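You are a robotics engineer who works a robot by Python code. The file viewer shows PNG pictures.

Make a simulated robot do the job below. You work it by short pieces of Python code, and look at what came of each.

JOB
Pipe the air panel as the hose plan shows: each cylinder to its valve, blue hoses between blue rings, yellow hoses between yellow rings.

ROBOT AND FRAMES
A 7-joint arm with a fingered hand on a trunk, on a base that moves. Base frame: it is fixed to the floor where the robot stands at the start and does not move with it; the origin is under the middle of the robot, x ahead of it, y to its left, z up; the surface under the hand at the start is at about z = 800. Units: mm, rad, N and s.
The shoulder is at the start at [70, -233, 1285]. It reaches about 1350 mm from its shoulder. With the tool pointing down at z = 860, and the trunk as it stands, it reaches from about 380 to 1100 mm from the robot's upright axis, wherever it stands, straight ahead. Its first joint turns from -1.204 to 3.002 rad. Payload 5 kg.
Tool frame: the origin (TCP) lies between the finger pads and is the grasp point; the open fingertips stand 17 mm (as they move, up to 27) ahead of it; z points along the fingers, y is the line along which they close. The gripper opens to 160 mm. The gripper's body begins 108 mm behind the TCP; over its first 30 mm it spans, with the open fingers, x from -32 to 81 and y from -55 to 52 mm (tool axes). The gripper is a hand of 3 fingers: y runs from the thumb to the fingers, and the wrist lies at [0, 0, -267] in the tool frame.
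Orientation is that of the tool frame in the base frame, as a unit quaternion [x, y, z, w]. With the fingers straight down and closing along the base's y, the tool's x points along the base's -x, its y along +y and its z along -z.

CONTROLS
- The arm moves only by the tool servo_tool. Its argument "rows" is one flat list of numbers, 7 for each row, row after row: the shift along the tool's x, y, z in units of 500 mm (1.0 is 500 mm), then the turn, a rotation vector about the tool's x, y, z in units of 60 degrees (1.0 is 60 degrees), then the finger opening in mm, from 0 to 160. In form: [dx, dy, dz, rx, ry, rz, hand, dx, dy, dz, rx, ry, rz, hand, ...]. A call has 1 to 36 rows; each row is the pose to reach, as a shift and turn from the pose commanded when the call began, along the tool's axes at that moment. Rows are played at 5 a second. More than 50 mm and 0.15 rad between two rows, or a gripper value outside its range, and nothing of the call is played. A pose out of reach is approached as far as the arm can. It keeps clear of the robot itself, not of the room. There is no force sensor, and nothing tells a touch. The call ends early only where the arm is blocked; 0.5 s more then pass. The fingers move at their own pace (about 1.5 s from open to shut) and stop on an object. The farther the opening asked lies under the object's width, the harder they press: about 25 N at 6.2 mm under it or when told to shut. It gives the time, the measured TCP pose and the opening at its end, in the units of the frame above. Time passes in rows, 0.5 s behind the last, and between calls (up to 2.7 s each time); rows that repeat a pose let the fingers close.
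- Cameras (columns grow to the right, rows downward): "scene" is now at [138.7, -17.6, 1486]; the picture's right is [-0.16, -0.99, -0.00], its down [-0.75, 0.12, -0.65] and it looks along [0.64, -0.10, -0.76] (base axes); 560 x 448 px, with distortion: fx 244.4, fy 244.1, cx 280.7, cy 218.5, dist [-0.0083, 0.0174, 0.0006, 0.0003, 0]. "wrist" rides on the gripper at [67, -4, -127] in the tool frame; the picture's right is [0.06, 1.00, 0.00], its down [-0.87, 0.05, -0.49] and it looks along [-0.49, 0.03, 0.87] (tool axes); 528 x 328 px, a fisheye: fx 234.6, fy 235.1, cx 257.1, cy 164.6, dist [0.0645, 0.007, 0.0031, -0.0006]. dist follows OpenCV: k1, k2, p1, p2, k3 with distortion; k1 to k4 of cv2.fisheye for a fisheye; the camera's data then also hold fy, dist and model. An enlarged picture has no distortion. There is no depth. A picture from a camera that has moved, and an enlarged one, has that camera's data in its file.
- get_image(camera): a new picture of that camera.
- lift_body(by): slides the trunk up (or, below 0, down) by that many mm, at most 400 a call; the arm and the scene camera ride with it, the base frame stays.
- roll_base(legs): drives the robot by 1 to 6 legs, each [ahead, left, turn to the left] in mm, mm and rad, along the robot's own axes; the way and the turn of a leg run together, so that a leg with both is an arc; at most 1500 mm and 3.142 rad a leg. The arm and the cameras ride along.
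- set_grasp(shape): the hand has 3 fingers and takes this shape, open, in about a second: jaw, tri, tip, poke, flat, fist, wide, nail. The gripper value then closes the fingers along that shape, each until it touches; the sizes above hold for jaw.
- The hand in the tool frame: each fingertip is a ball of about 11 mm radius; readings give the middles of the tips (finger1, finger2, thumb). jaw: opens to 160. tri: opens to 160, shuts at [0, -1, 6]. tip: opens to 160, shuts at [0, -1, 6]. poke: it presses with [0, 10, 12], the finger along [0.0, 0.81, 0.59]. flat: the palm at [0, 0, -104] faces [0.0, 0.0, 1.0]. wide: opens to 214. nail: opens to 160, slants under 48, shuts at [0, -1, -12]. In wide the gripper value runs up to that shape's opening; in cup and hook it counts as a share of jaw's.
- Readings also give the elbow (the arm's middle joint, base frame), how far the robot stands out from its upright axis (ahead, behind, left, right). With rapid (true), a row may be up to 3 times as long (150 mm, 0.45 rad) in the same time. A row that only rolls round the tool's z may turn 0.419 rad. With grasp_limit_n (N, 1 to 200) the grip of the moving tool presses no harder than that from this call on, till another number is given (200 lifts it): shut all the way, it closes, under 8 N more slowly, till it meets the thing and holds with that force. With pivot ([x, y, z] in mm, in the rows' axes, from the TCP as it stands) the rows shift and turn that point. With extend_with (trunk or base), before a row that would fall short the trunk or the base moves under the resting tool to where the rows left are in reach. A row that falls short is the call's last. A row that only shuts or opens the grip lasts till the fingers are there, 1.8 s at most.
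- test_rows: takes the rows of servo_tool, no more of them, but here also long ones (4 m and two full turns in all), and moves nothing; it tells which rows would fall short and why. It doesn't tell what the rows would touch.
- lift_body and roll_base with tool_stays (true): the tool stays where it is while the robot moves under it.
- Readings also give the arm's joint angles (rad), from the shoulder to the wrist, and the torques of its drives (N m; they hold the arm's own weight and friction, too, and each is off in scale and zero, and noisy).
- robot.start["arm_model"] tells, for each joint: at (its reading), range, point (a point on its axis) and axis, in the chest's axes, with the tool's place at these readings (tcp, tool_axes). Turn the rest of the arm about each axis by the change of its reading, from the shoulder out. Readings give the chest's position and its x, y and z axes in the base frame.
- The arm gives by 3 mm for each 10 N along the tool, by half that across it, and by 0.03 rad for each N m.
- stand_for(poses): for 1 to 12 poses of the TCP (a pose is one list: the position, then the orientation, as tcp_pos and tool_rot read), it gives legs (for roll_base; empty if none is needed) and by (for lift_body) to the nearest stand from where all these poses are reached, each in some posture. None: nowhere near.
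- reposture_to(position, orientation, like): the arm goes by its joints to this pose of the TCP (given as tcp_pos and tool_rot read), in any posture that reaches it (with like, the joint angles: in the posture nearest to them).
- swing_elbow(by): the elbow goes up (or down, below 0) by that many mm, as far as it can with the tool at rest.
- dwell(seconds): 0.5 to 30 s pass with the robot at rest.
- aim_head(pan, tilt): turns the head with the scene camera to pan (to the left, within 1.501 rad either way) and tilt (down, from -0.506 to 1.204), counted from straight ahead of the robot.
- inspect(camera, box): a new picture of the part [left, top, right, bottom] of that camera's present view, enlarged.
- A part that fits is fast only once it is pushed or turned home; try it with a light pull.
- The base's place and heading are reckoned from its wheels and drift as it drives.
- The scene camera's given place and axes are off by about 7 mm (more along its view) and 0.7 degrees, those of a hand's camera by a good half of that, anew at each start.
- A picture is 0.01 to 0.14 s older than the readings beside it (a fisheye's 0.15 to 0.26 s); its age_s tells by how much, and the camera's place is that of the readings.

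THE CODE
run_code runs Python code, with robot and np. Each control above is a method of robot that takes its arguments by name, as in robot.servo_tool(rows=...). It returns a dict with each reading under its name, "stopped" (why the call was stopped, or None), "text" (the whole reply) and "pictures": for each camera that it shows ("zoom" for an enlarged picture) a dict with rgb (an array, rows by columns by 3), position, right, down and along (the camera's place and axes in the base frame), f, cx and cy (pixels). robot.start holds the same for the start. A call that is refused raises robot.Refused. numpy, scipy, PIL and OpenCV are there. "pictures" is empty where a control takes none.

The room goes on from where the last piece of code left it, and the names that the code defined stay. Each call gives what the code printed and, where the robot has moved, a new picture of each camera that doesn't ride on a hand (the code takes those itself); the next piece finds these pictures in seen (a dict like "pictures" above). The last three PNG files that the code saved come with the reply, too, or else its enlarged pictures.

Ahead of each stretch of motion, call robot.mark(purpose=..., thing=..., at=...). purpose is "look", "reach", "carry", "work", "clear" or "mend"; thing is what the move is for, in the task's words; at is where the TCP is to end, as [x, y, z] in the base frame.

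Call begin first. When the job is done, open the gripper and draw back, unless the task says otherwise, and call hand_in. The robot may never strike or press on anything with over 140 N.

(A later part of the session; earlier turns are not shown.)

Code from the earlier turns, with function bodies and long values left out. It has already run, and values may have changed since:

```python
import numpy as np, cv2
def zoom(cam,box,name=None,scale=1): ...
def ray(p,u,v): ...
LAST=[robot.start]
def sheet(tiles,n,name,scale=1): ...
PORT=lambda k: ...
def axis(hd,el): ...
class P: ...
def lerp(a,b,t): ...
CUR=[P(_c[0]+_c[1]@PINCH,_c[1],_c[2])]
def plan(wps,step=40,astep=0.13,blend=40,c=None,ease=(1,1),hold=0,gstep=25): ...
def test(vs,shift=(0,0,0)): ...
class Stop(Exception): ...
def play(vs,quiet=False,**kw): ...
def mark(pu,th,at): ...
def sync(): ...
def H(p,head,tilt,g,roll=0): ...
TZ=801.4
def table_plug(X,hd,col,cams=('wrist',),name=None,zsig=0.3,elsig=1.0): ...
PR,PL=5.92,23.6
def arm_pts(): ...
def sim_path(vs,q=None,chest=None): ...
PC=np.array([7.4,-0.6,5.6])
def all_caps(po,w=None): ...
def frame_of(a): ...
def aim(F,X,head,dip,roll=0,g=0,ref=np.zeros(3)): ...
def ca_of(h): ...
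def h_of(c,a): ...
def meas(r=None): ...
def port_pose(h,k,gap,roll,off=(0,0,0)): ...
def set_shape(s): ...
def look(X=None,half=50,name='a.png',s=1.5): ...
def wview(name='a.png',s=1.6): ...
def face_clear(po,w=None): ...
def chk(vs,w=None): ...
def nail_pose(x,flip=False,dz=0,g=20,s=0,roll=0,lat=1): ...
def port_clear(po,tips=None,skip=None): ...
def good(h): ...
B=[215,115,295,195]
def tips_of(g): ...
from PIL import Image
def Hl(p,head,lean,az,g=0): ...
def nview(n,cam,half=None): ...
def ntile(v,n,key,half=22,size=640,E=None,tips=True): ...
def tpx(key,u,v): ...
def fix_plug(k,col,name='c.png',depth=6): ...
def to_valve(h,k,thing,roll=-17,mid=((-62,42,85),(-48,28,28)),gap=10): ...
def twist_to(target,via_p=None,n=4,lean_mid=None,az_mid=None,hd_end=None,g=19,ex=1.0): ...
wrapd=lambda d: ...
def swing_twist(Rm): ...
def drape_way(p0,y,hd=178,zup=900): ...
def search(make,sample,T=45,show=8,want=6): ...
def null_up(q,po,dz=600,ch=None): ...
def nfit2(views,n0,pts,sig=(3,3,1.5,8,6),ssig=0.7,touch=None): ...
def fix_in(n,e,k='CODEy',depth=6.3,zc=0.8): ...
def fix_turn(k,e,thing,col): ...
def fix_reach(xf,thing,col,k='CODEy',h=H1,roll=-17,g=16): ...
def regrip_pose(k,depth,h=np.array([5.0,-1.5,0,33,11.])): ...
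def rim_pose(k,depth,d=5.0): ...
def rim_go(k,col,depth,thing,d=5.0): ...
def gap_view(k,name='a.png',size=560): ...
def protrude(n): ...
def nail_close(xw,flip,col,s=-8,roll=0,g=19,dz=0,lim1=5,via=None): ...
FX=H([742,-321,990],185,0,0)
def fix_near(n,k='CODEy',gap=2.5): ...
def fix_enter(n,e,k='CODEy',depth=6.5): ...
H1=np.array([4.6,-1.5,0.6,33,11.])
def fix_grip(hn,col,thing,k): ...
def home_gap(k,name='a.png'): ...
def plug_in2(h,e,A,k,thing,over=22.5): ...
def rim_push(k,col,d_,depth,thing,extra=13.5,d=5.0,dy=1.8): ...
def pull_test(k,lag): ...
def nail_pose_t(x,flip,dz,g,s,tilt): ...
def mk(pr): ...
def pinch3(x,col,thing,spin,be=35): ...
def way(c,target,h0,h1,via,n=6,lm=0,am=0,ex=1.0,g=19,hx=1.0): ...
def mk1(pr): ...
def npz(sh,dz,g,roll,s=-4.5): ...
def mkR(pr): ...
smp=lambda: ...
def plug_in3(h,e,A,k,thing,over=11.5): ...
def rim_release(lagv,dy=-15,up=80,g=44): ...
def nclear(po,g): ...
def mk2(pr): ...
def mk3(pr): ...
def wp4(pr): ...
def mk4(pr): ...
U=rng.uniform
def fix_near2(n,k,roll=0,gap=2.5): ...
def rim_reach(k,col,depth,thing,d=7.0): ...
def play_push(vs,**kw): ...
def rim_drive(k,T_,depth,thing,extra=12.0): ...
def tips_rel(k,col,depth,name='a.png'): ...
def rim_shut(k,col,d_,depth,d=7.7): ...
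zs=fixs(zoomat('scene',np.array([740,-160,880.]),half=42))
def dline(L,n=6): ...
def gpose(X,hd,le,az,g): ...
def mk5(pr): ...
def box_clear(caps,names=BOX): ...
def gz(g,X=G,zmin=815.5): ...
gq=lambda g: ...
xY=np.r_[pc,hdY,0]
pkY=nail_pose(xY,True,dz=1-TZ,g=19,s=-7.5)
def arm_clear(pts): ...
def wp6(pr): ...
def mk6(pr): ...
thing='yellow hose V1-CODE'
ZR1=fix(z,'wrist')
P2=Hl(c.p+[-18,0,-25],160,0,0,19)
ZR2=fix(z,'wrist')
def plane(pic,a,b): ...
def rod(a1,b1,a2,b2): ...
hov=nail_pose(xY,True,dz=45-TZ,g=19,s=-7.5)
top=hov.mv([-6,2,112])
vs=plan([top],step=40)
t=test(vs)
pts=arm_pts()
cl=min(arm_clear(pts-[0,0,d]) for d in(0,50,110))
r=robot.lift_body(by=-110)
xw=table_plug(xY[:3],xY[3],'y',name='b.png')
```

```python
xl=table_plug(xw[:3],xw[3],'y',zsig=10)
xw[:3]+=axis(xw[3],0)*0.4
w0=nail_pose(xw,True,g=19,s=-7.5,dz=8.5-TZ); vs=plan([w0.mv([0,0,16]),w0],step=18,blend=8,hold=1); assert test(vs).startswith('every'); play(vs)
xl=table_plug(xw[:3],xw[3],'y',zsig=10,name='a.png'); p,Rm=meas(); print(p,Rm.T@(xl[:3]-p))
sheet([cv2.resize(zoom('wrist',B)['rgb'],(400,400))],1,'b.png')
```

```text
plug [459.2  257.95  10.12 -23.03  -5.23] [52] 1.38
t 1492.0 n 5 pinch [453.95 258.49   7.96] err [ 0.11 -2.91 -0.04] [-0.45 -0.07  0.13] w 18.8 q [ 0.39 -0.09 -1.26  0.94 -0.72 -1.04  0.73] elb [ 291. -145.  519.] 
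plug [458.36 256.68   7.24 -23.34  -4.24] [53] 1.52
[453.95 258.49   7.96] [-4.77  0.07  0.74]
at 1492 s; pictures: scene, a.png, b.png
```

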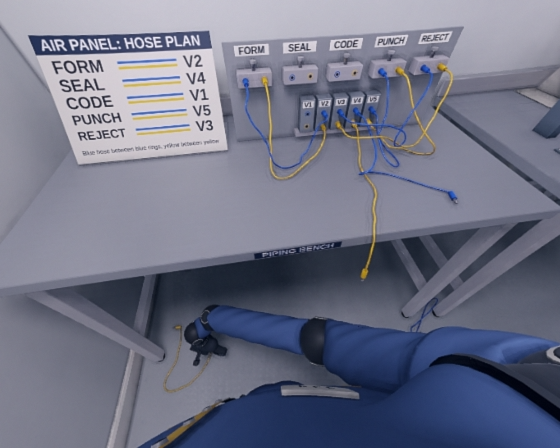

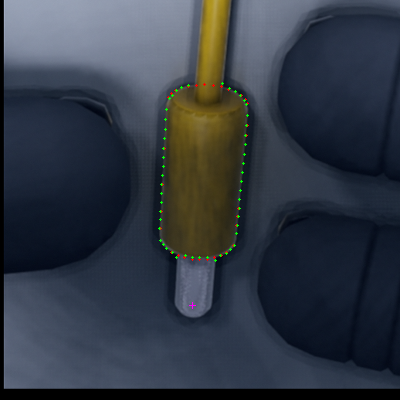

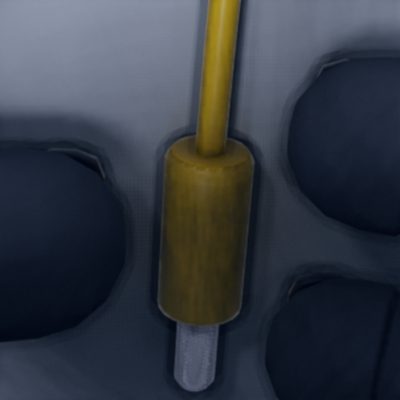

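```python
c=CUR[0]; pk=c.mv(c.R@np.array([1.9,1.0,0])+[0,0,-7.0])
play([lerp(c,pk,0.55),pk,pk],quiet=True); t0=zoom('wrist',B)['rgb']; print(meas()[0])
play([pk.mv([0,0,0],g=0)],grasp_limit_n=6,quiet=True); t1=zoom('wrist',B)['rgb']; print('closed',LAST[0]['fingertips'])
play([pk.mv([0,0,0.3],g=0),pk.mv([0,0,0.6],g=0)],grasp_limit_n=12,quiet=True); t2=zoom('wrist',B)['rgb']; print('firm',LAST[0]['fingertips'])
sheet([cv2.resize(t,(400,400)) for t in(t0,t1,t2)],3,'b.png')
```

```text
[452.24 261.67   1.29]
closed [[15.6, 5.4, -11.3], [-14.9, 15.1, -11.7], [0.0, -17.1, -12.4]]
firm [[15.2, 6.9, -10.8], [-15.6, 13.2, -12.1], [-0.7, -15.2, -13.4]]
at 1495 s; pictures: scene, b.png
```

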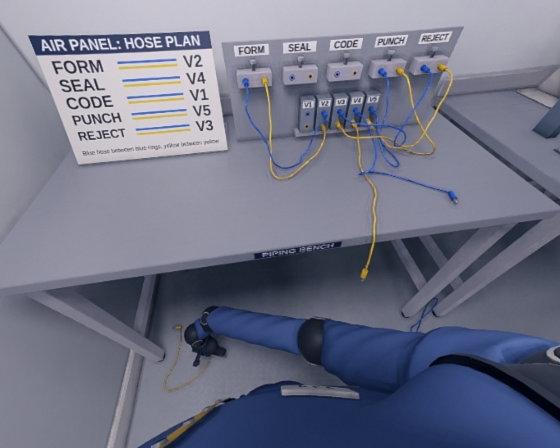

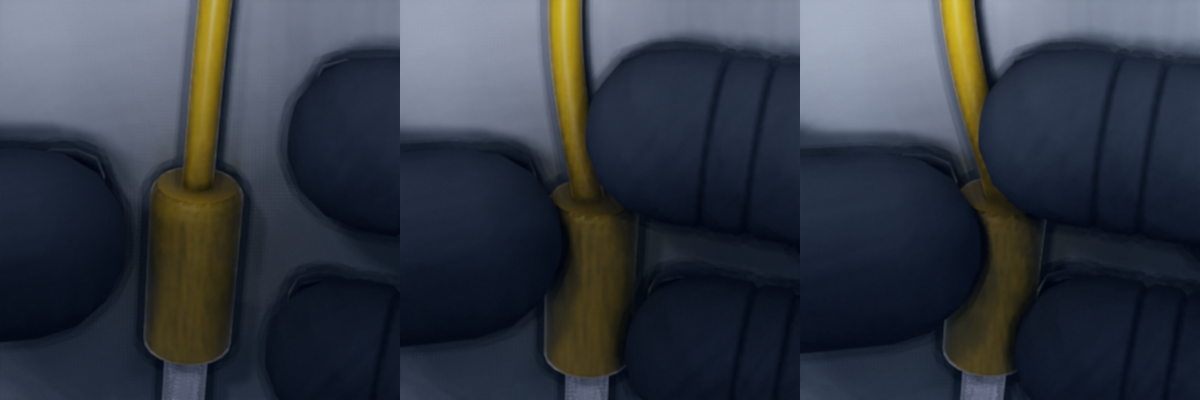

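```python
mark('carry',thing,FX); c=CUR[0]
play([c.mv([0,0,d],g=0) for d in(0.2,1,6,14,24)],grasp_limit_n=19,quiet=True); t0=zoom('wrist',B)['rgb']; ft=np.array(LAST[0]['fingertips']); print(ft)
assert 9.5<ft[1][1]<13
pts=arm_pts(); cl=min(arm_clear(pts+[0,0,d]) for d in(0,50,110)); print('clear',cl); assert cl>20
r=robot.lift_body(by=110); LAST[0]=r; print(r['stopped'],r['tcp_pos'],r['trunk travel left (down, up)'],r['elbow']); sync()
P2=H([287,297,130],160,0,0); vs=plan([P2],step=40); t=test(vs); print(t); assert t.startswith('every'); play(vs)
pts=arm_pts(); print(np.round(pts[[1,3,4,5]]),'rising %.0f'%min(arm_clear(pts+[0,0,d]) for d in range(0,425,25)))
sheet([cv2.resize(t,(400,400)) for t in(t0,zoom('wrist',B)['rgb'])],2,'b.png'); wview('a.png',1.6)
```

```text
[[ 14.8   5.8 -12.8]
 [-15.1  13.4 -11. ]
 [  0.1 -13.4 -12.8]]
Traceback (most recent call last):
  File "code508", line 3, in <module>
    assert 9.5<ft[1][1]<13
           ^^^^^^^^^^^^^^^
AssertionError
at 1496 s; pictures: scene, 7805_zoom.png
```

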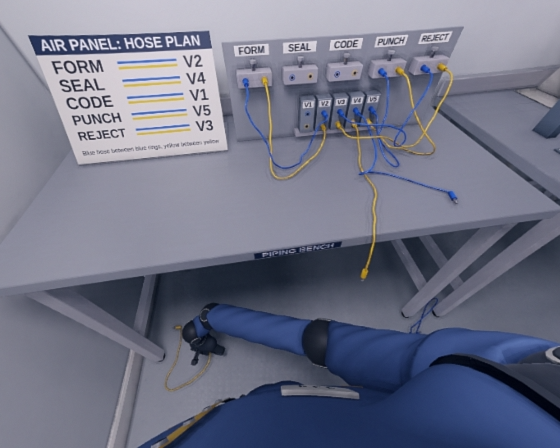

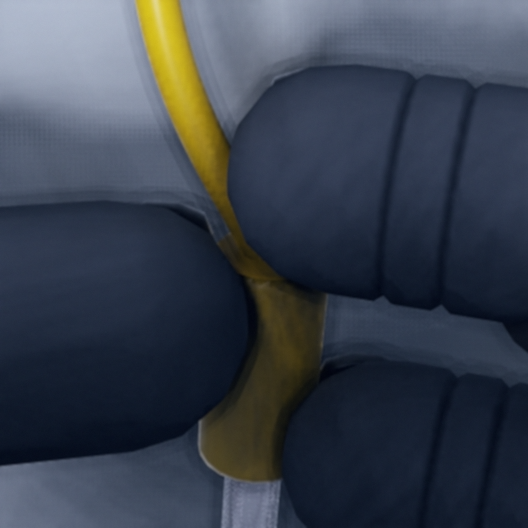

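```python
pts=arm_pts(); cl=min(arm_clear(pts+[0,0,d]) for d in(0,50,110)); print('clear',cl); assert cl>20
r=robot.lift_body(by=110); LAST[0]=r; print(r['stopped'],r['tcp_pos'],r['trunk travel left (down, up)'],r['elbow']); sync()
P2=H([287,297,130],160,0,0); vs=plan([P2],step=40); t=test(vs); print(t); assert t.startswith('every'); play(vs)
pts=arm_pts(); print(np.round(pts[[1,3,4,5]]),'rising %.0f'%min(arm_clear(pts+[0,0,d]) for d in range(0,425,25)),LAST[0]['fingertips'])
sheet([cv2.resize(t,(400,400)) for t in(t0,zoom('wrist',B)['rgb'])],2,'b.png'); wview('a.png',1.6)
```

```text
clear 90.37299371197909
None [452.0, 259.4, 135.4] [-529.0, 411.0] [293.0, -151.8, 624.7]
every row is in reach
t 1502.7 n 7 pinch [286.73 297.51 130.37] err [-0.27  0.51  0.37] [ 0.22  0.23 -0.42] w 0.2 q [ 0.26 -0.07 -1.41  1.14 -0.66 -1.16  0.81] elb [ 221. -159.  603.] 
[[  68. -232. 1139.]
 [ 219. -158.  601.]
 [ 325.  219.  435.]
 [ 286.  297.  397.]] rising 30 [[15.6, 4.4, -12.3], [-15.1, 13.4, -11.0], [0.3, -12.7, -13.0]]
at 1503 s; pictures: scene, b.png, a.png
```

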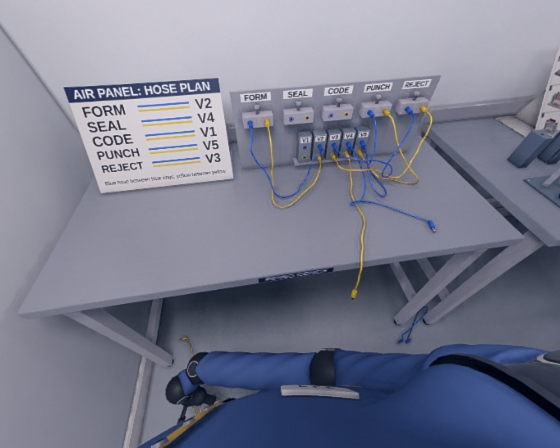

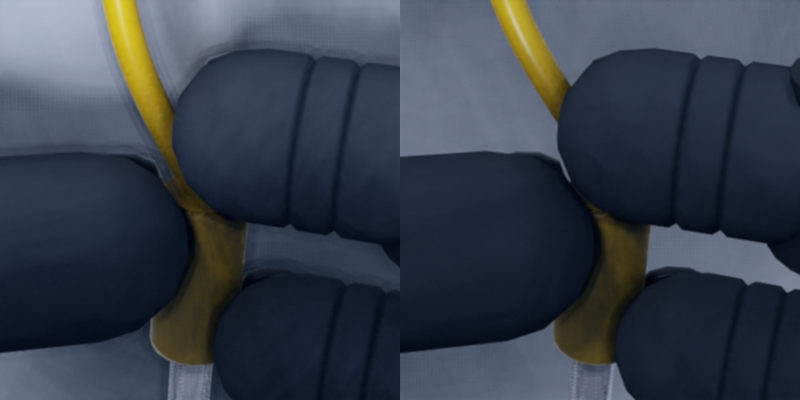

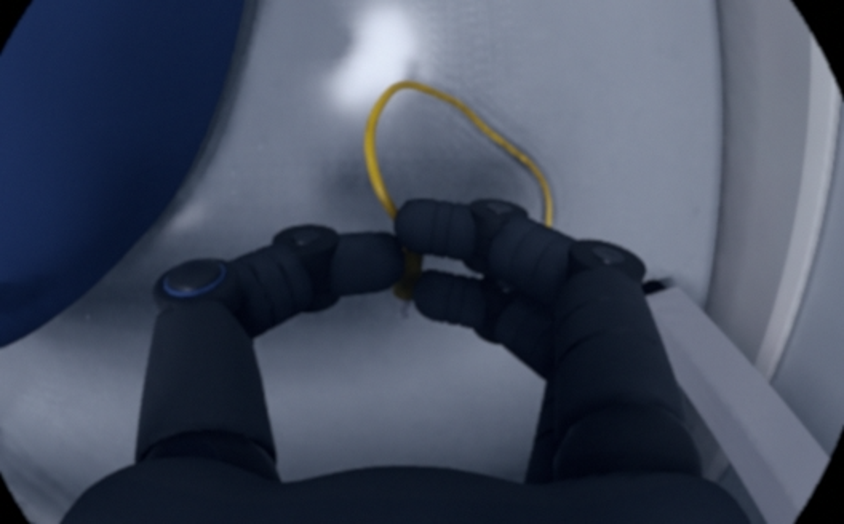

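```python
r=robot.lift_body(by=400); LAST[0]=r; print(r['stopped'],r['tcp_pos'],r['trunk travel left (down, up)'],r['elbow']); sync()
def wp7(pr):
    l1,l2,l3,l4,az,az2,x2,y2,z2,x3=pr
    return [Hl([305,290,720],160,l1*0.3,az),Hl([335,270,900],162,l1,az),Hl([x2,y2,z2],168,l2,az),Hl([x3,90,1340],178,l3,az),Hl([548,-105,1335],190,l4,az2)]
WB=[Hl([612,-195,1290],192,16,65),Hl([685,-280,1215],190,10,50),Hl([718,-315,1090],187,4,50),FX]
def mk7(pr):
    va=plan(wp7(pr),step=46,blend=80,hold=1); return [va,va+plan(WB,c=va[-1],step=36,blend=60)]
ok=search(mk7,lambda:[U(0,20),U(5,35),U(5,30),U(12,28),U(40,90),U(60,95),U(380,450),U(210,270),U(1130,1230),U(480,540)],T=50,want=4)
wview('a.png',1.6)
```

```text
None [285.4, 297.4, 530.4] [-929.0, 11.0] [222.0, -158.3, 1003.0]
(99, (99, ''), [27, 43], array([   4.57,   19.08,   13.65,   13.88,   51.84,   62.03,  448.06,  224.18, 1168.71,  494.8 ]))
(99, (99, ''), [27, 43], array([  13.03,   21.88,   24.14,   12.18,   50.23,   80.96,  420.36,  259.47, 1138.05,  502.27]))
(99, (99, ''), [27, 43], array([   8.08,   20.39,   13.79,   23.75,   45.22,   62.12,  401.94,  215.36, 1169.24,  514.71]))
(99, (99, ''), [28, 44], array([  10.39,    9.88,   23.36,   12.06,   73.02,   65.79,  391.12,  264.37, 1222.73,  523.22]))
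4 tried
at 1510 s; pictures: scene, a.png
```

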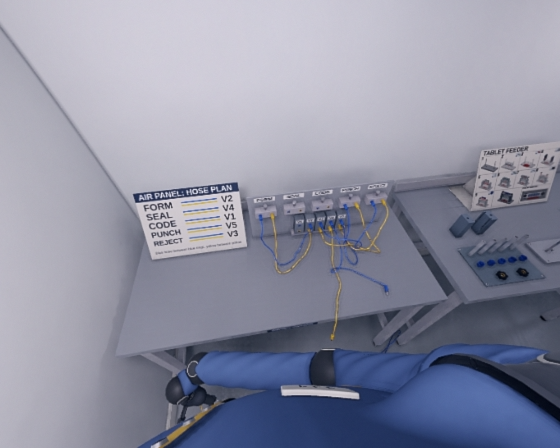

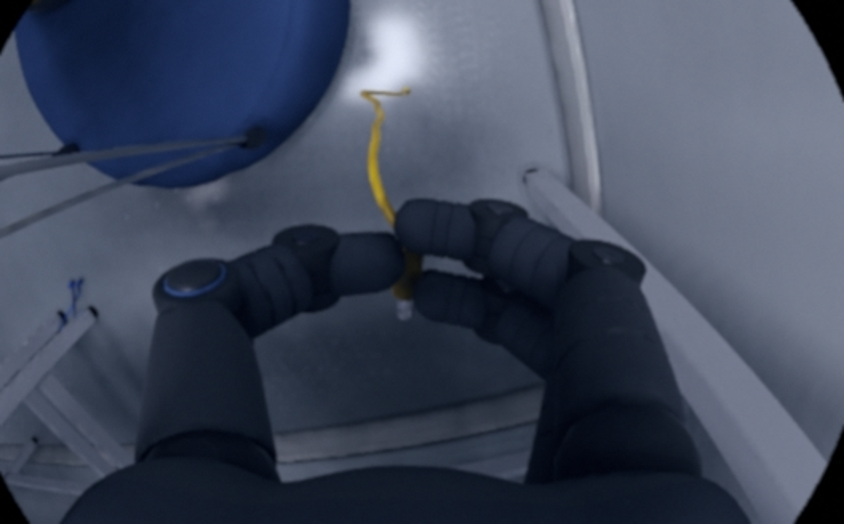

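```python
pr=[10,12,22,14,70,68,392,262,1220,520]; W=wp7(pr); W[0]=Hl([290,297,690],160,3,70); W[1]=Hl([322,280,900],162,10,70)
va=plan(W,step=46,blend=80,hold=1); t=test(va+plan(WB,c=va[-1],step=36,blend=60)); print(t); assert t.startswith('every') and chk(va,5)
print([round(arm_clear(s[1])) for s in sim_path(va)[:8]])
play(va); print(LAST[0]['fingertips']); wview('a.png',1.6); look(np.array([550,-100,1000.]),110,'b.png',1.8)
```

```text
every row is in reach
n 28 face 219 edge 66 wrist 44 q [ 0.55 -0.35  0.04  2.4  -0.11 -2.85 -1.58] every row is in reach
[39, 54, 78, 102, 129, 161, 195, 232]
t 1520.7 n 28 pinch [ 546.96 -100.44 1338.76] err [-1.04  4.56  3.76] [-0.23 -0.28 -0.02] w 0.2 q [ 2.01  0.78 -1.69  2.41 -1.25  0.23  1.52] elb [ 457. -598. 1718.] 
[[15.6, 4.4, -12.3], [-15.1, 13.4, -11.0], [0.5, -11.6, -13.0]]
at 1521 s; pictures: scene, a.png, b.png
```

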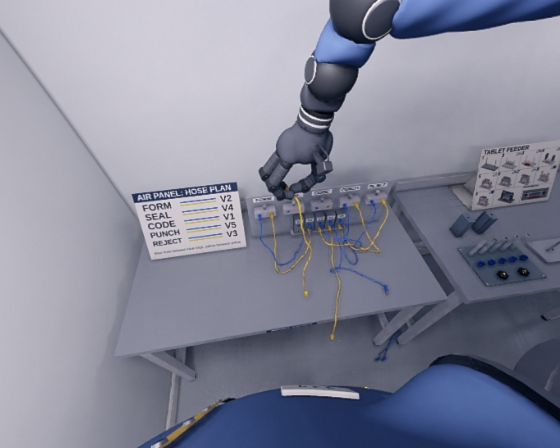

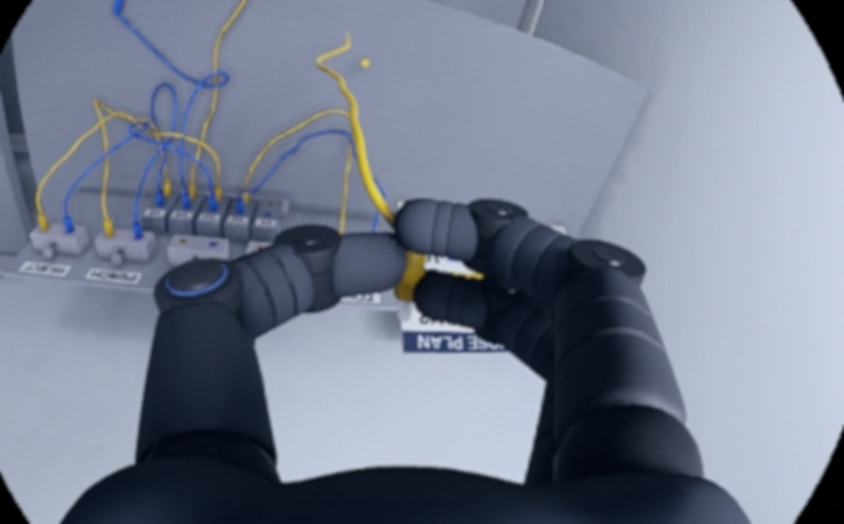

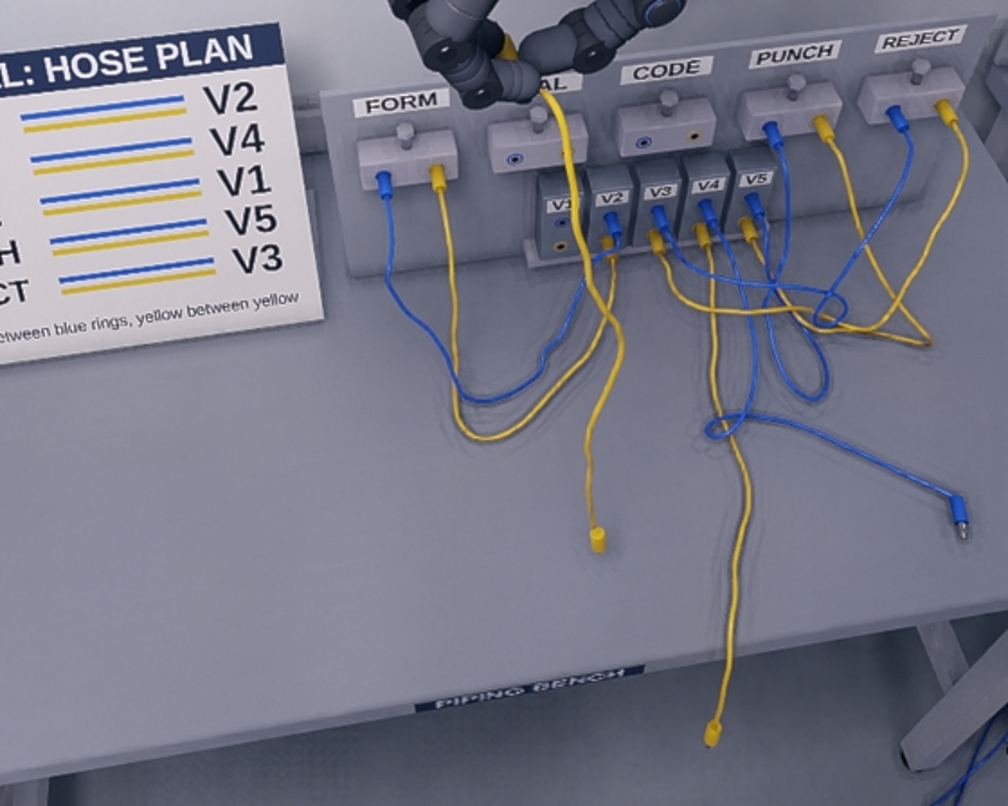

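```python
vb=plan(WB,step=36,blend=60,hold=2); t=test(vb); print(len(vb),t, min(face_clear(v_,19) for v_ in vb)); assert t.startswith('every')
play(vb); print(LAST[0]['fingertips'])
n0=np.array([-7,0,-5.4,4,3]); vw=nview(n0,'wrist'); vsn=nview(n0,'scene')
sheet([ntile(vw,n0,'w'),ntile(vsn,n0,'s')],2,'a.png'); look(np.array([600,-250,850.]),90,'b.png',1.8)
```

```text
18 every row is in reach 12.752212076330238
t 1528.1 n 18 pinch [ 743.96 -319.45  997.19] err [1.96 1.55 7.19] [-0.11 -0.35  0.62] w 0.2 q [ 1.61  0.8  -2.02  1.76 -1.15 -0.06  0.85] elb [ 488. -613. 1536.] 
[[15.6, 4.4, -12.3], [-15.1, 13.4, -11.0], [0.5, -11.6, -13.0]]
at 1528 s; pictures: scene, a.png, b.png
```

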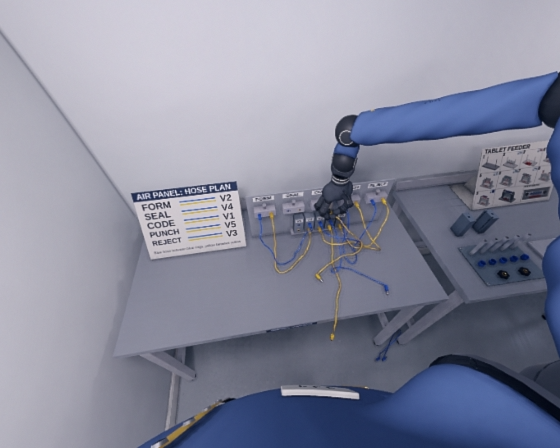

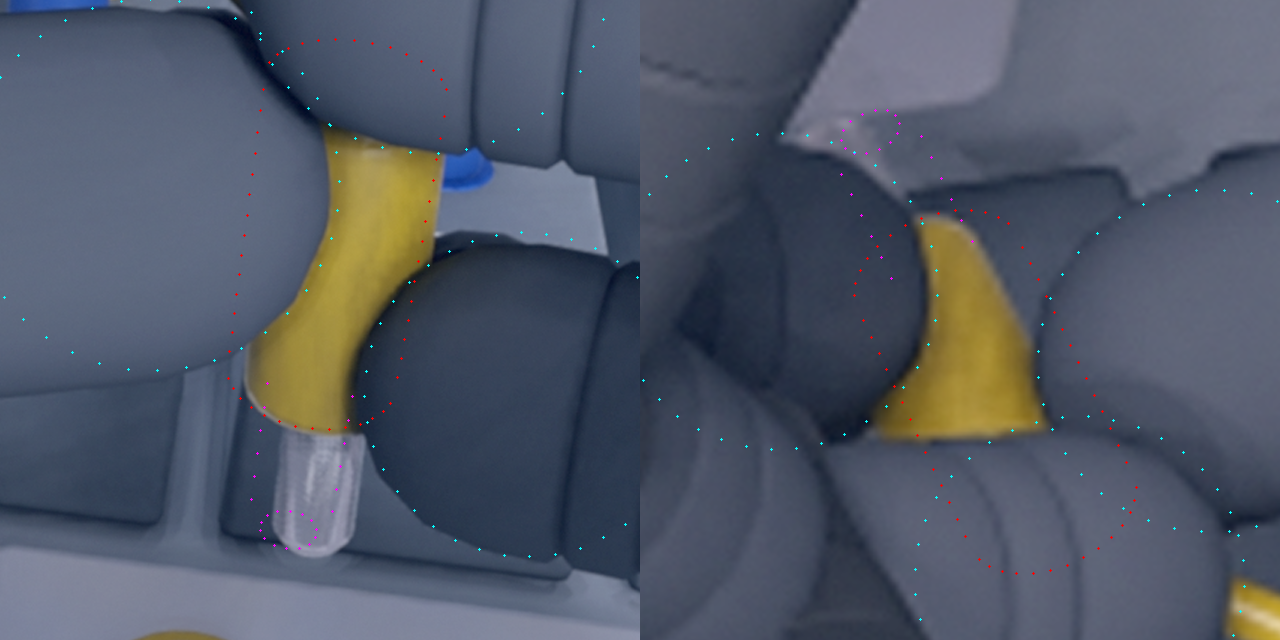

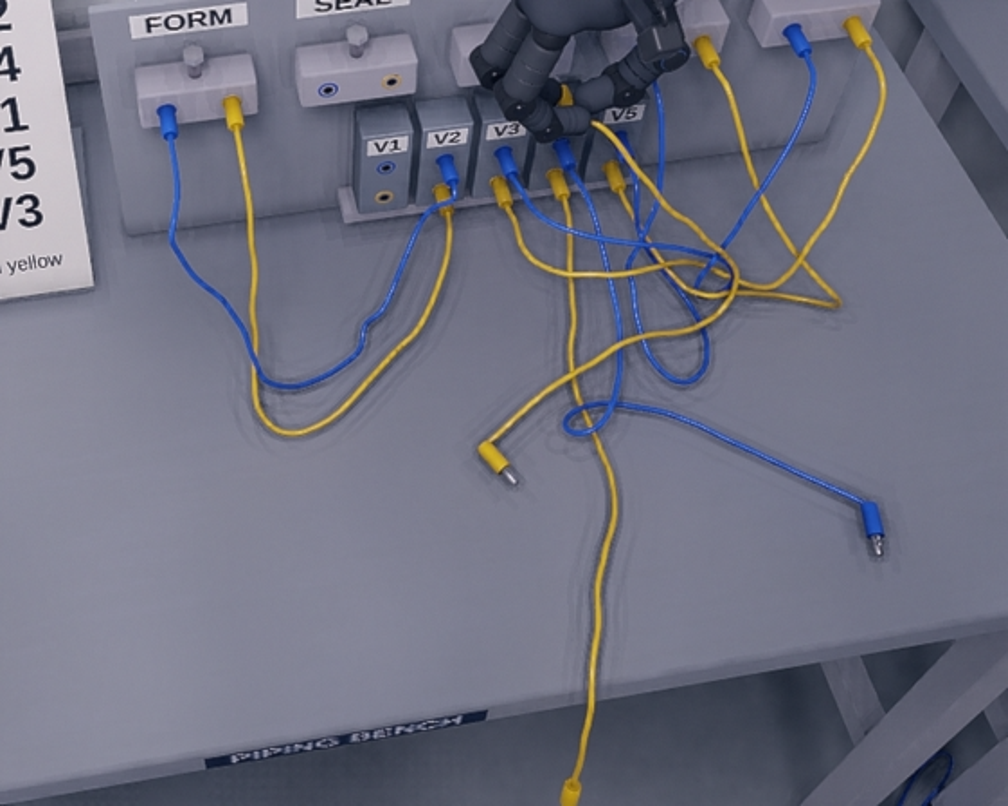

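```python
sync(); CUR[0]=CUR[0].mv([1,0,1.5],g=0)
pts=[(0,'b',*tpx('w',u,v)) for u,v in[(245,372),(250,400),(270,420),(300,431),(330,434),(355,433),(443,158),(439,200),(434,235)]]
pts+=[(0,'p',*tpx('w',u,v)) for u,v in[(280,435),(276,480),(274,520),(288,548),(312,557),(336,551),(352,532),(359,490),(365,445)]]
pts+=[(1,'p',*tpx('s',u,v)) for u,v in[(195,118),(222,130),(245,160),(265,190)]]
pts+=[(1,'b',*tpx('s',u,v)) for u,v in[(278,214),(305,215),(330,230),(355,275),(385,335),(405,420),(235,425)]]
n=nfit2([vw,vsn],n0,pts,sig=(3,3,0.6,8,4),ssig=2.5)
sheet([ntile(vw,n,'w',size=500),ntile(vsn,n,'s',size=500)],2,'b.png')
e,A,vw2=fix_near2(n,'CODEy',roll=0)
```

```text
n [-7.46  0.75 -5.4   1.73  2.39  1.58 -0.53] sd [0.4  0.06 0.55 0.2  0.47] rms 1.18 tip [-33.42  -0.03  -4.31]
rings ['CODEy', 'CODEb'] hand shift [-0.48  0.84 -0.48] turn [0.05 0.04 0.  ] rms 0.22
true - commanded [-1.48  0.84 -1.98]
every row is in reach {'PUNCHb': 19.1} {'PUNCHb': 11.7}
t 1529.8 n 8 pinch [ 768.36 -321.35  981.43] err [-2.53  1.95 -1.6 ] [ 0.16 -0.03 -0.09] w 0.2 q [ 1.58  0.79 -2.01  1.7  -1.12 -0.08  0.88] elb [ 488. -607. 1524.] 
rings ['CODEy', 'SEALb', 'V1y'] hand shift [ 1.2  -0.28 -0.57] turn [-0.09  0.14 -0.08] rms 0.57
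tip - hole [-2.77  0.98 -0.35] axis [ 1. -0. -0.]
at 1530 s; pictures: scene, b.png, a.png
```

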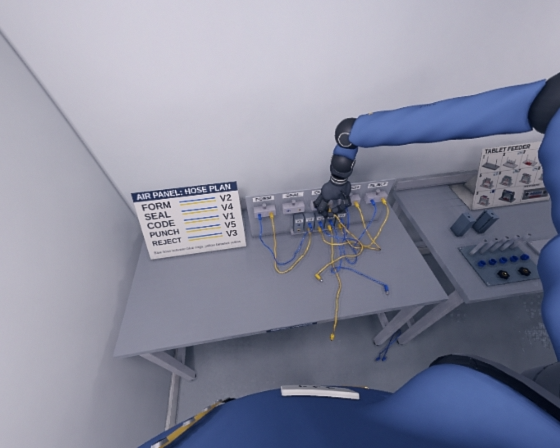

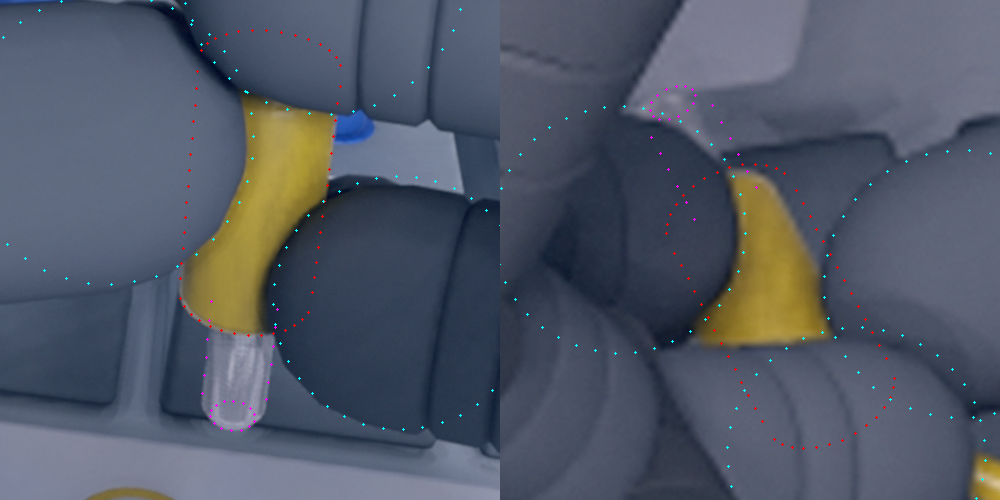

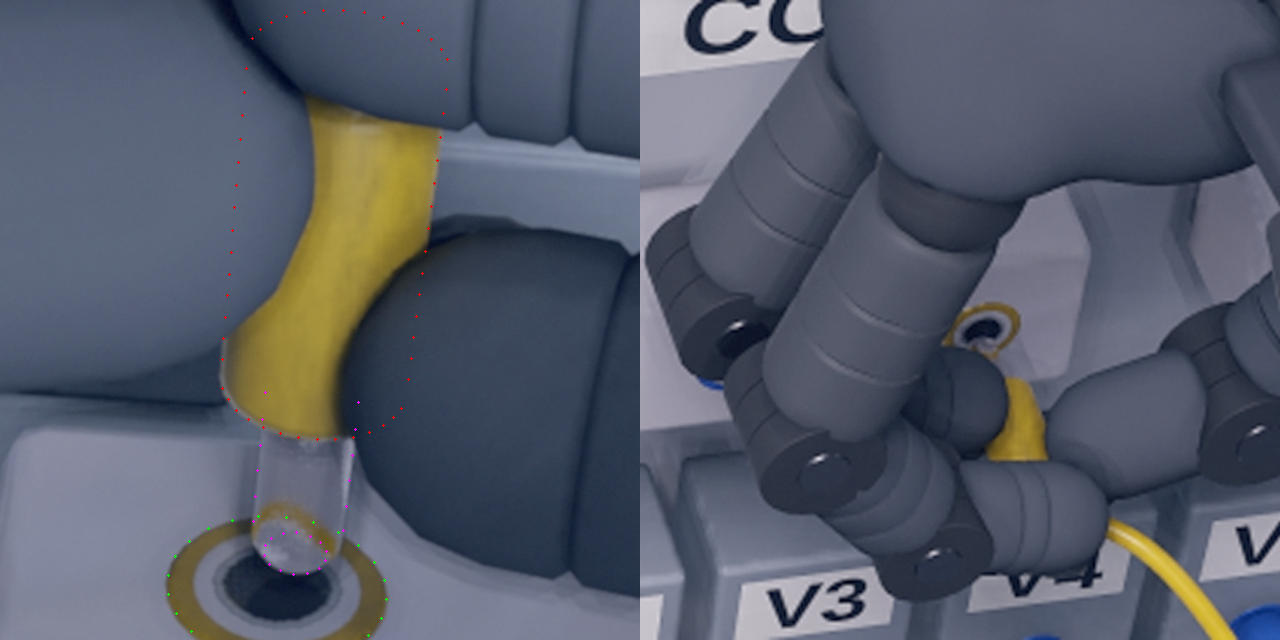

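```python
e,A,vw=fix_in(n,e-[0,0,0.3],'CODEy',8.2,zc=0.9)
```

```text
moved [ 3.14 -0.29  1.04] of 4.973465450279559
rings ['SEALb', 'V1y'] hand shift [ 1.79 -0.34 -0.98] turn [ 0.02  0.02 -0.11] rms 0.58
tip - hole [0.97 0.51 0.29] axis [ 1. -0. -0.]
[[15.6, 4.4, -12.3], [-15.1, 13.4, -11.0], [0.5, -11.6, -13.0]]
rings ['V1b', 'SEALb', 'V1y'] hand shift [ 0.69 -0.6  -0.18] turn [-0.07  0.05 -0.08] rms 0.66
tip - hole [ 7.14  0.8  -0.06] axis [ 1. -0. -0.]
at 1532 s; pictures: scene, b.png, a.png
```

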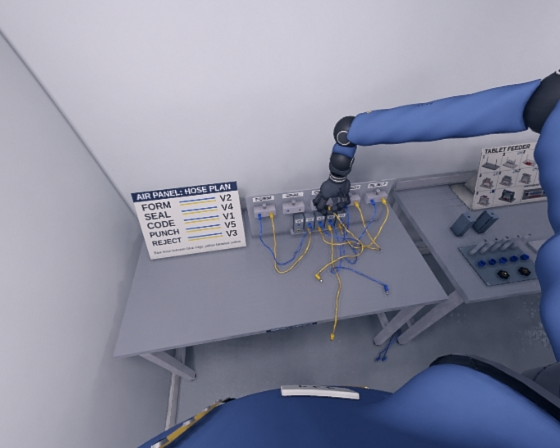

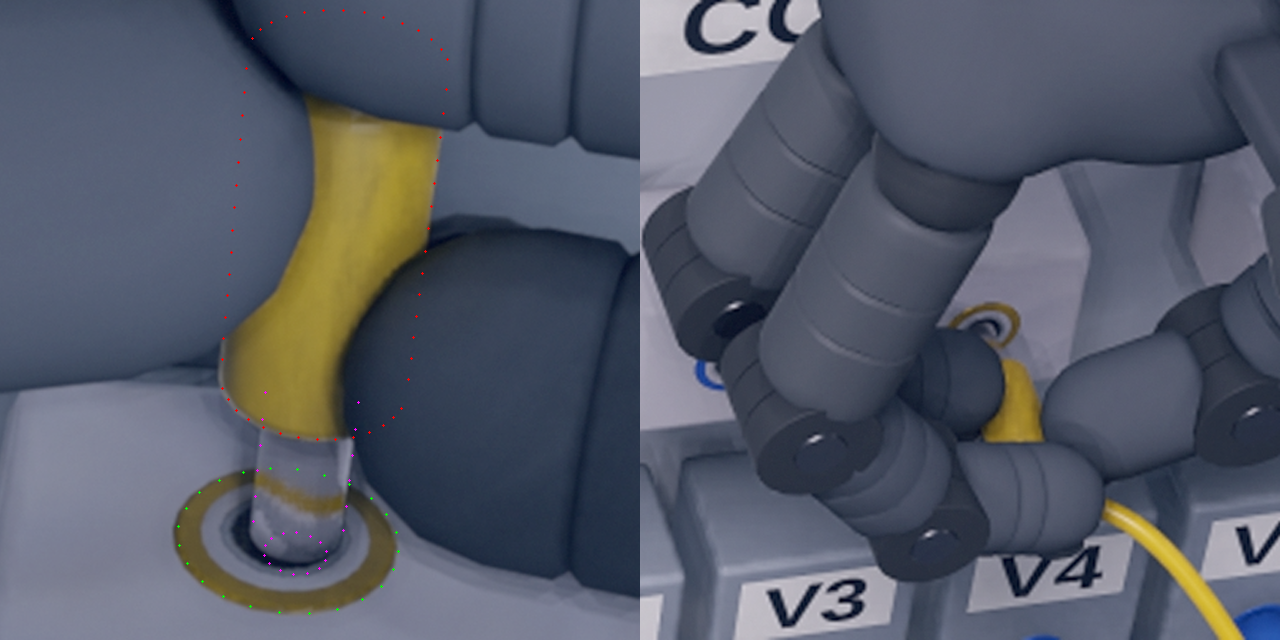

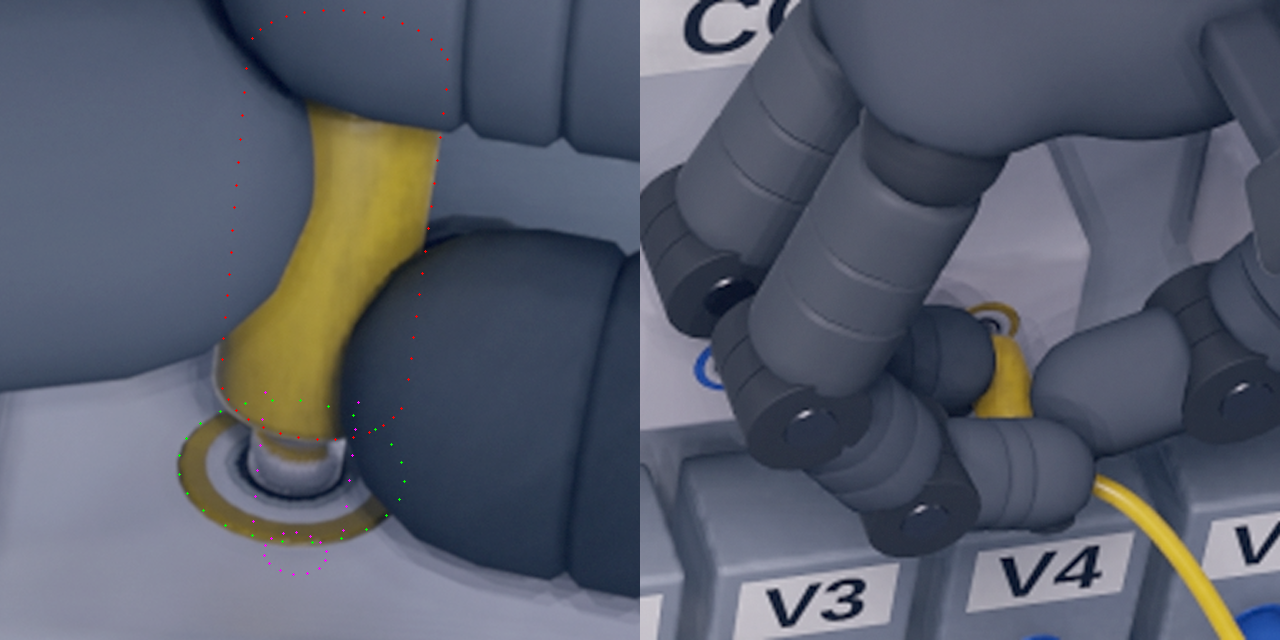

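```python
k='V1y'
xf,v=fix_turn('CODEy',e,thing,'y')
for roll in(-25,-17,-10,-3,5):
    pp=port_pose(H1,k,-9,roll); pr_=P(PORT(k)-[PL+5,0,0]-pp.R@PC,pp.R,13)
    print(roll,port_clear(pp,tips_of(3)),port_clear(pr_.mv([-6,0,0]),tips_of(13)),box_clear(all_caps(pp,3),['bench','foot','seal']),box_clear(all_caps(pr_.mv([-6,0,0]),13),['bench']))
```

```text
every row is in reach
t 1541.8 n 32 pinch [ 710.11 -319.21 1067.89] err [-1.59  1.76 -1.85] [ 0.05  0.17 -0.29] w 28.5 q [ 0.17  0.58 -0.79  2.21  1.47 -1.08  1.5 ] elb [ 176. -519. 1059.] 
rings ['V1b', 'V1y'] hand shift [-1.66  1.17 -1.9 ] turn [-0.    0.29  0.08] rms 0.80
depth, heading, elevation, shift [ 5.81 -1.4  -1.    0.    0.18  0.05] n 51 rms 0.58
-25 {} {} {'bench': 14.0} {'bench': 15.3}
-17 {} {} {'bench': 12.3} {'bench': 12.8}
-10 {'V2y': 14.1} {} {'bench': 10.9} {'bench': 10.6}
-3 {'V2y': 12.6} {} {'bench': 9.9} {'bench': 8.8}
5 {'V2y': 11.7} {} {'bench': 9.2} {'bench': 7.2}
at 1542 s; pictures: scene, b.png, a.png
```

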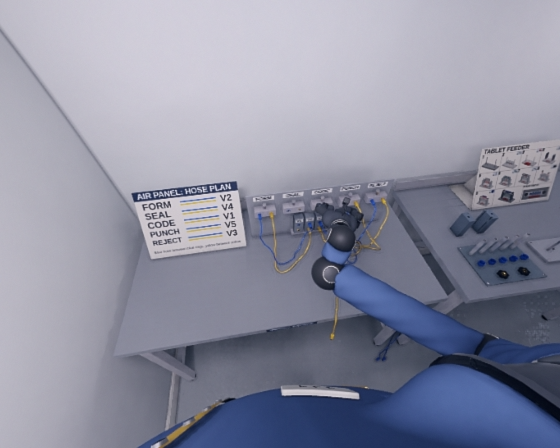

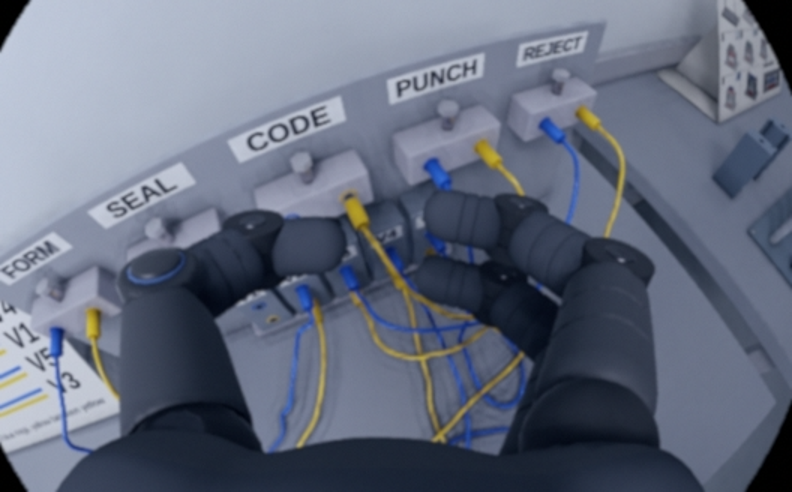

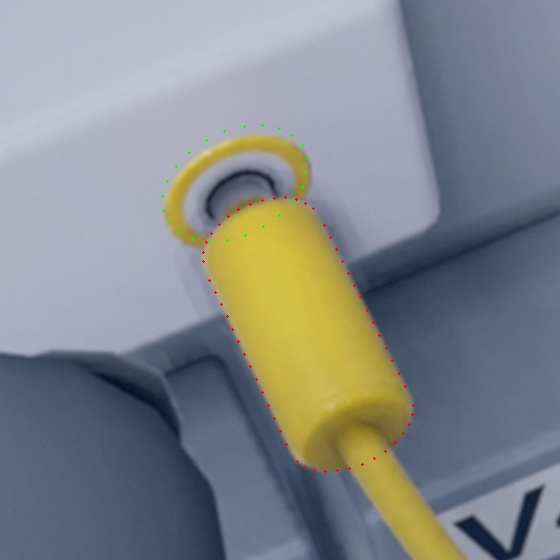

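```python
def fix_reach2(xf,thing,col,k='CODEy',h=H1,roll=-17,g=16,dy=-12):
    c,a=ca_of(h); gp=aim(frame_of(a),xf[:3],0,0,roll,ref=c,g=g); e0=meas()[0]-CUR[0].p; gp=gp.mv(-0.5*e0)
    vs=plan([gp.mv([-32,dy,46],g=44),gp.mv([-19,dy,15],g=36),gp.mv([-9,dy*0.2,1],g=22),gp],c=P(CUR[0].p,CUR[0].R,160),step=18,blend=10,gstep=19,hold=1)
    t=test(vs); print(len(vs),t[:200],'face',[round(face_clear(v)) for v in vs],[port_clear(v,tips_of(v.g)) for v in vs[-6:]]); 
    if not t.startswith('every'): raise Stop()
    mark('reach',thing,gp); set_shape('jaw'); play(vs,grasp_limit_n=18)
    xf2,v=fix_plug(k,col,'a.png',depth=6.8); p,Rm=meas(); hn=h_of(Rm.T@(xf2[:3]-p),Rm.T@axis(*xf2[3:5])); print('h now',hn); return hn
hn=fix_reach2(xf,thing,'y'); wview('b.png',1.6)
```

```text
13 every row is in reach face [38, 37, 36, 35, 34, 32, 31, 26, 20, 15, 9, 5, 5] [{}, {}, {}, {}, {}, {}]
t 1545.8 n 13 pinch [ 774.02 -316.09  984.79] err [-2.36  1.41 -0.66] [-0.06 -0.09 -0.38] w 14.5 q [ 0.13  0.54 -0.7   1.98  1.04 -0.99  1.89] elb [ 164. -501. 1046.] 
rings ['CODEb', 'SEALy', 'SEALb'] hand shift [ 0.64 -0.37 -0.16] turn [ 0.02 -0.02 -0.08] rms 0.27
depth, heading, elevation, shift [ 8.3   1.29  3.78  0.02  0.19 -0.1 ] n 38 rms 1.28
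h now [ 5.62 -0.02 -2.54 37.18 11.38]
at 1546 s; pictures: scene, a.png, b.png
```

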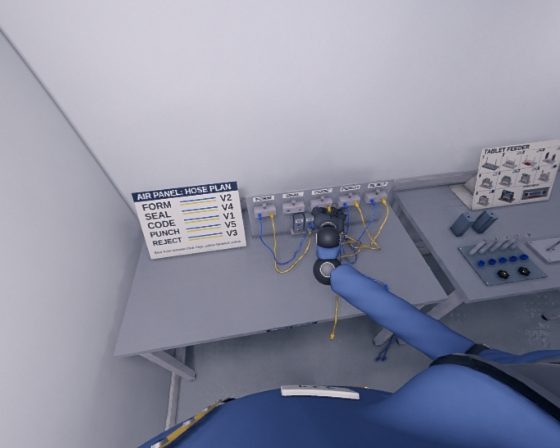

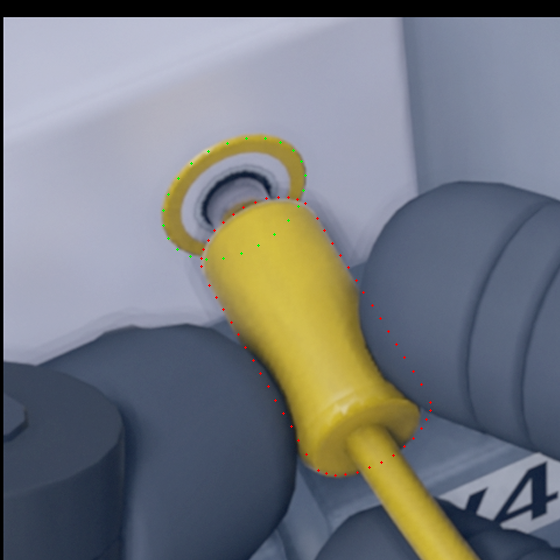

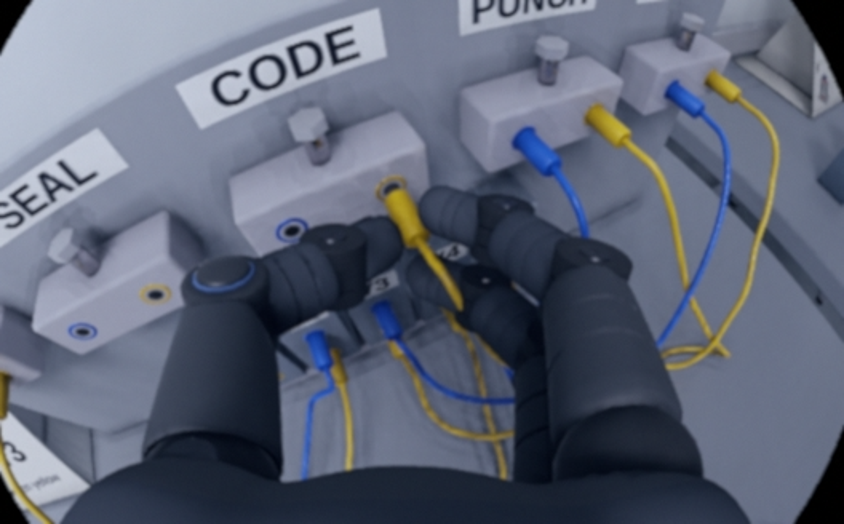

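```python
h=fix_grip(np.array([4.7,-0.9,-0.2,33,11.]),'y',thing,k); print(good(h))
if good(h):
    h,e,A=to_valve(h,k,thing,roll=-14,mid=((-62,-50,115),(-46,4,40)))
    look(np.array([650,-280,850.]),80,'b.png',1.6)
```

```text
w 7.0 [[15.0, 14.1, 4.5], [-15.5, 1.7, 0.7], [0.1, -10.0, 2.0]]
moved [-22.74   0.13   0.68] w 4.3 [[15.2, 15.0, 5.8], [-15.1, 4.9, 2.4], [-0.6, -9.4, 3.3]]
h [ 4.32 -2.37 -0.27 31.81 12.2  -0.   -0.  ] sd [0.58 0.23 0.8  1.4  0.82] n [35] rms 0.52 tip [ 19.3  -10.93  31.01]
True
after: every row is in reach
[]
n 13 face 24 edge 10 wrist 88 q [ 0.12  0.35 -0.85  1.7   1.06 -0.76  2.04] every row is in reach
t 1552.3 n 13 pinch [ 757.15 -192.56  842.5 ] err [-1.69  1.81 -1.79] [-0.23  0.15 -0.41] w 3.4 q [ 0.1   0.34 -0.83  1.71  1.08 -0.74  2.01] elb [ 150. -389. 1002.] 
wrist clearance 86
h [ 4.38 -2.34 -0.42 31.55 12.83 -0.   -0.  ] sd [0.51 0.23 0.63 1.35 0.84] n [31] rms 0.54 tip [ 18.94 -11.07  31.15]
rings ['V1y', 'V1b'] hand shift [-0.23 -0.27 -1.3 ] turn [-0.02  0.08 -0.01] rms 0.34
tip - hole [-12.1    1.43  -3.55] axis [ 1.    0.   -0.01]
at 1554 s; pictures: scene, c.png, a.png, b.png
```

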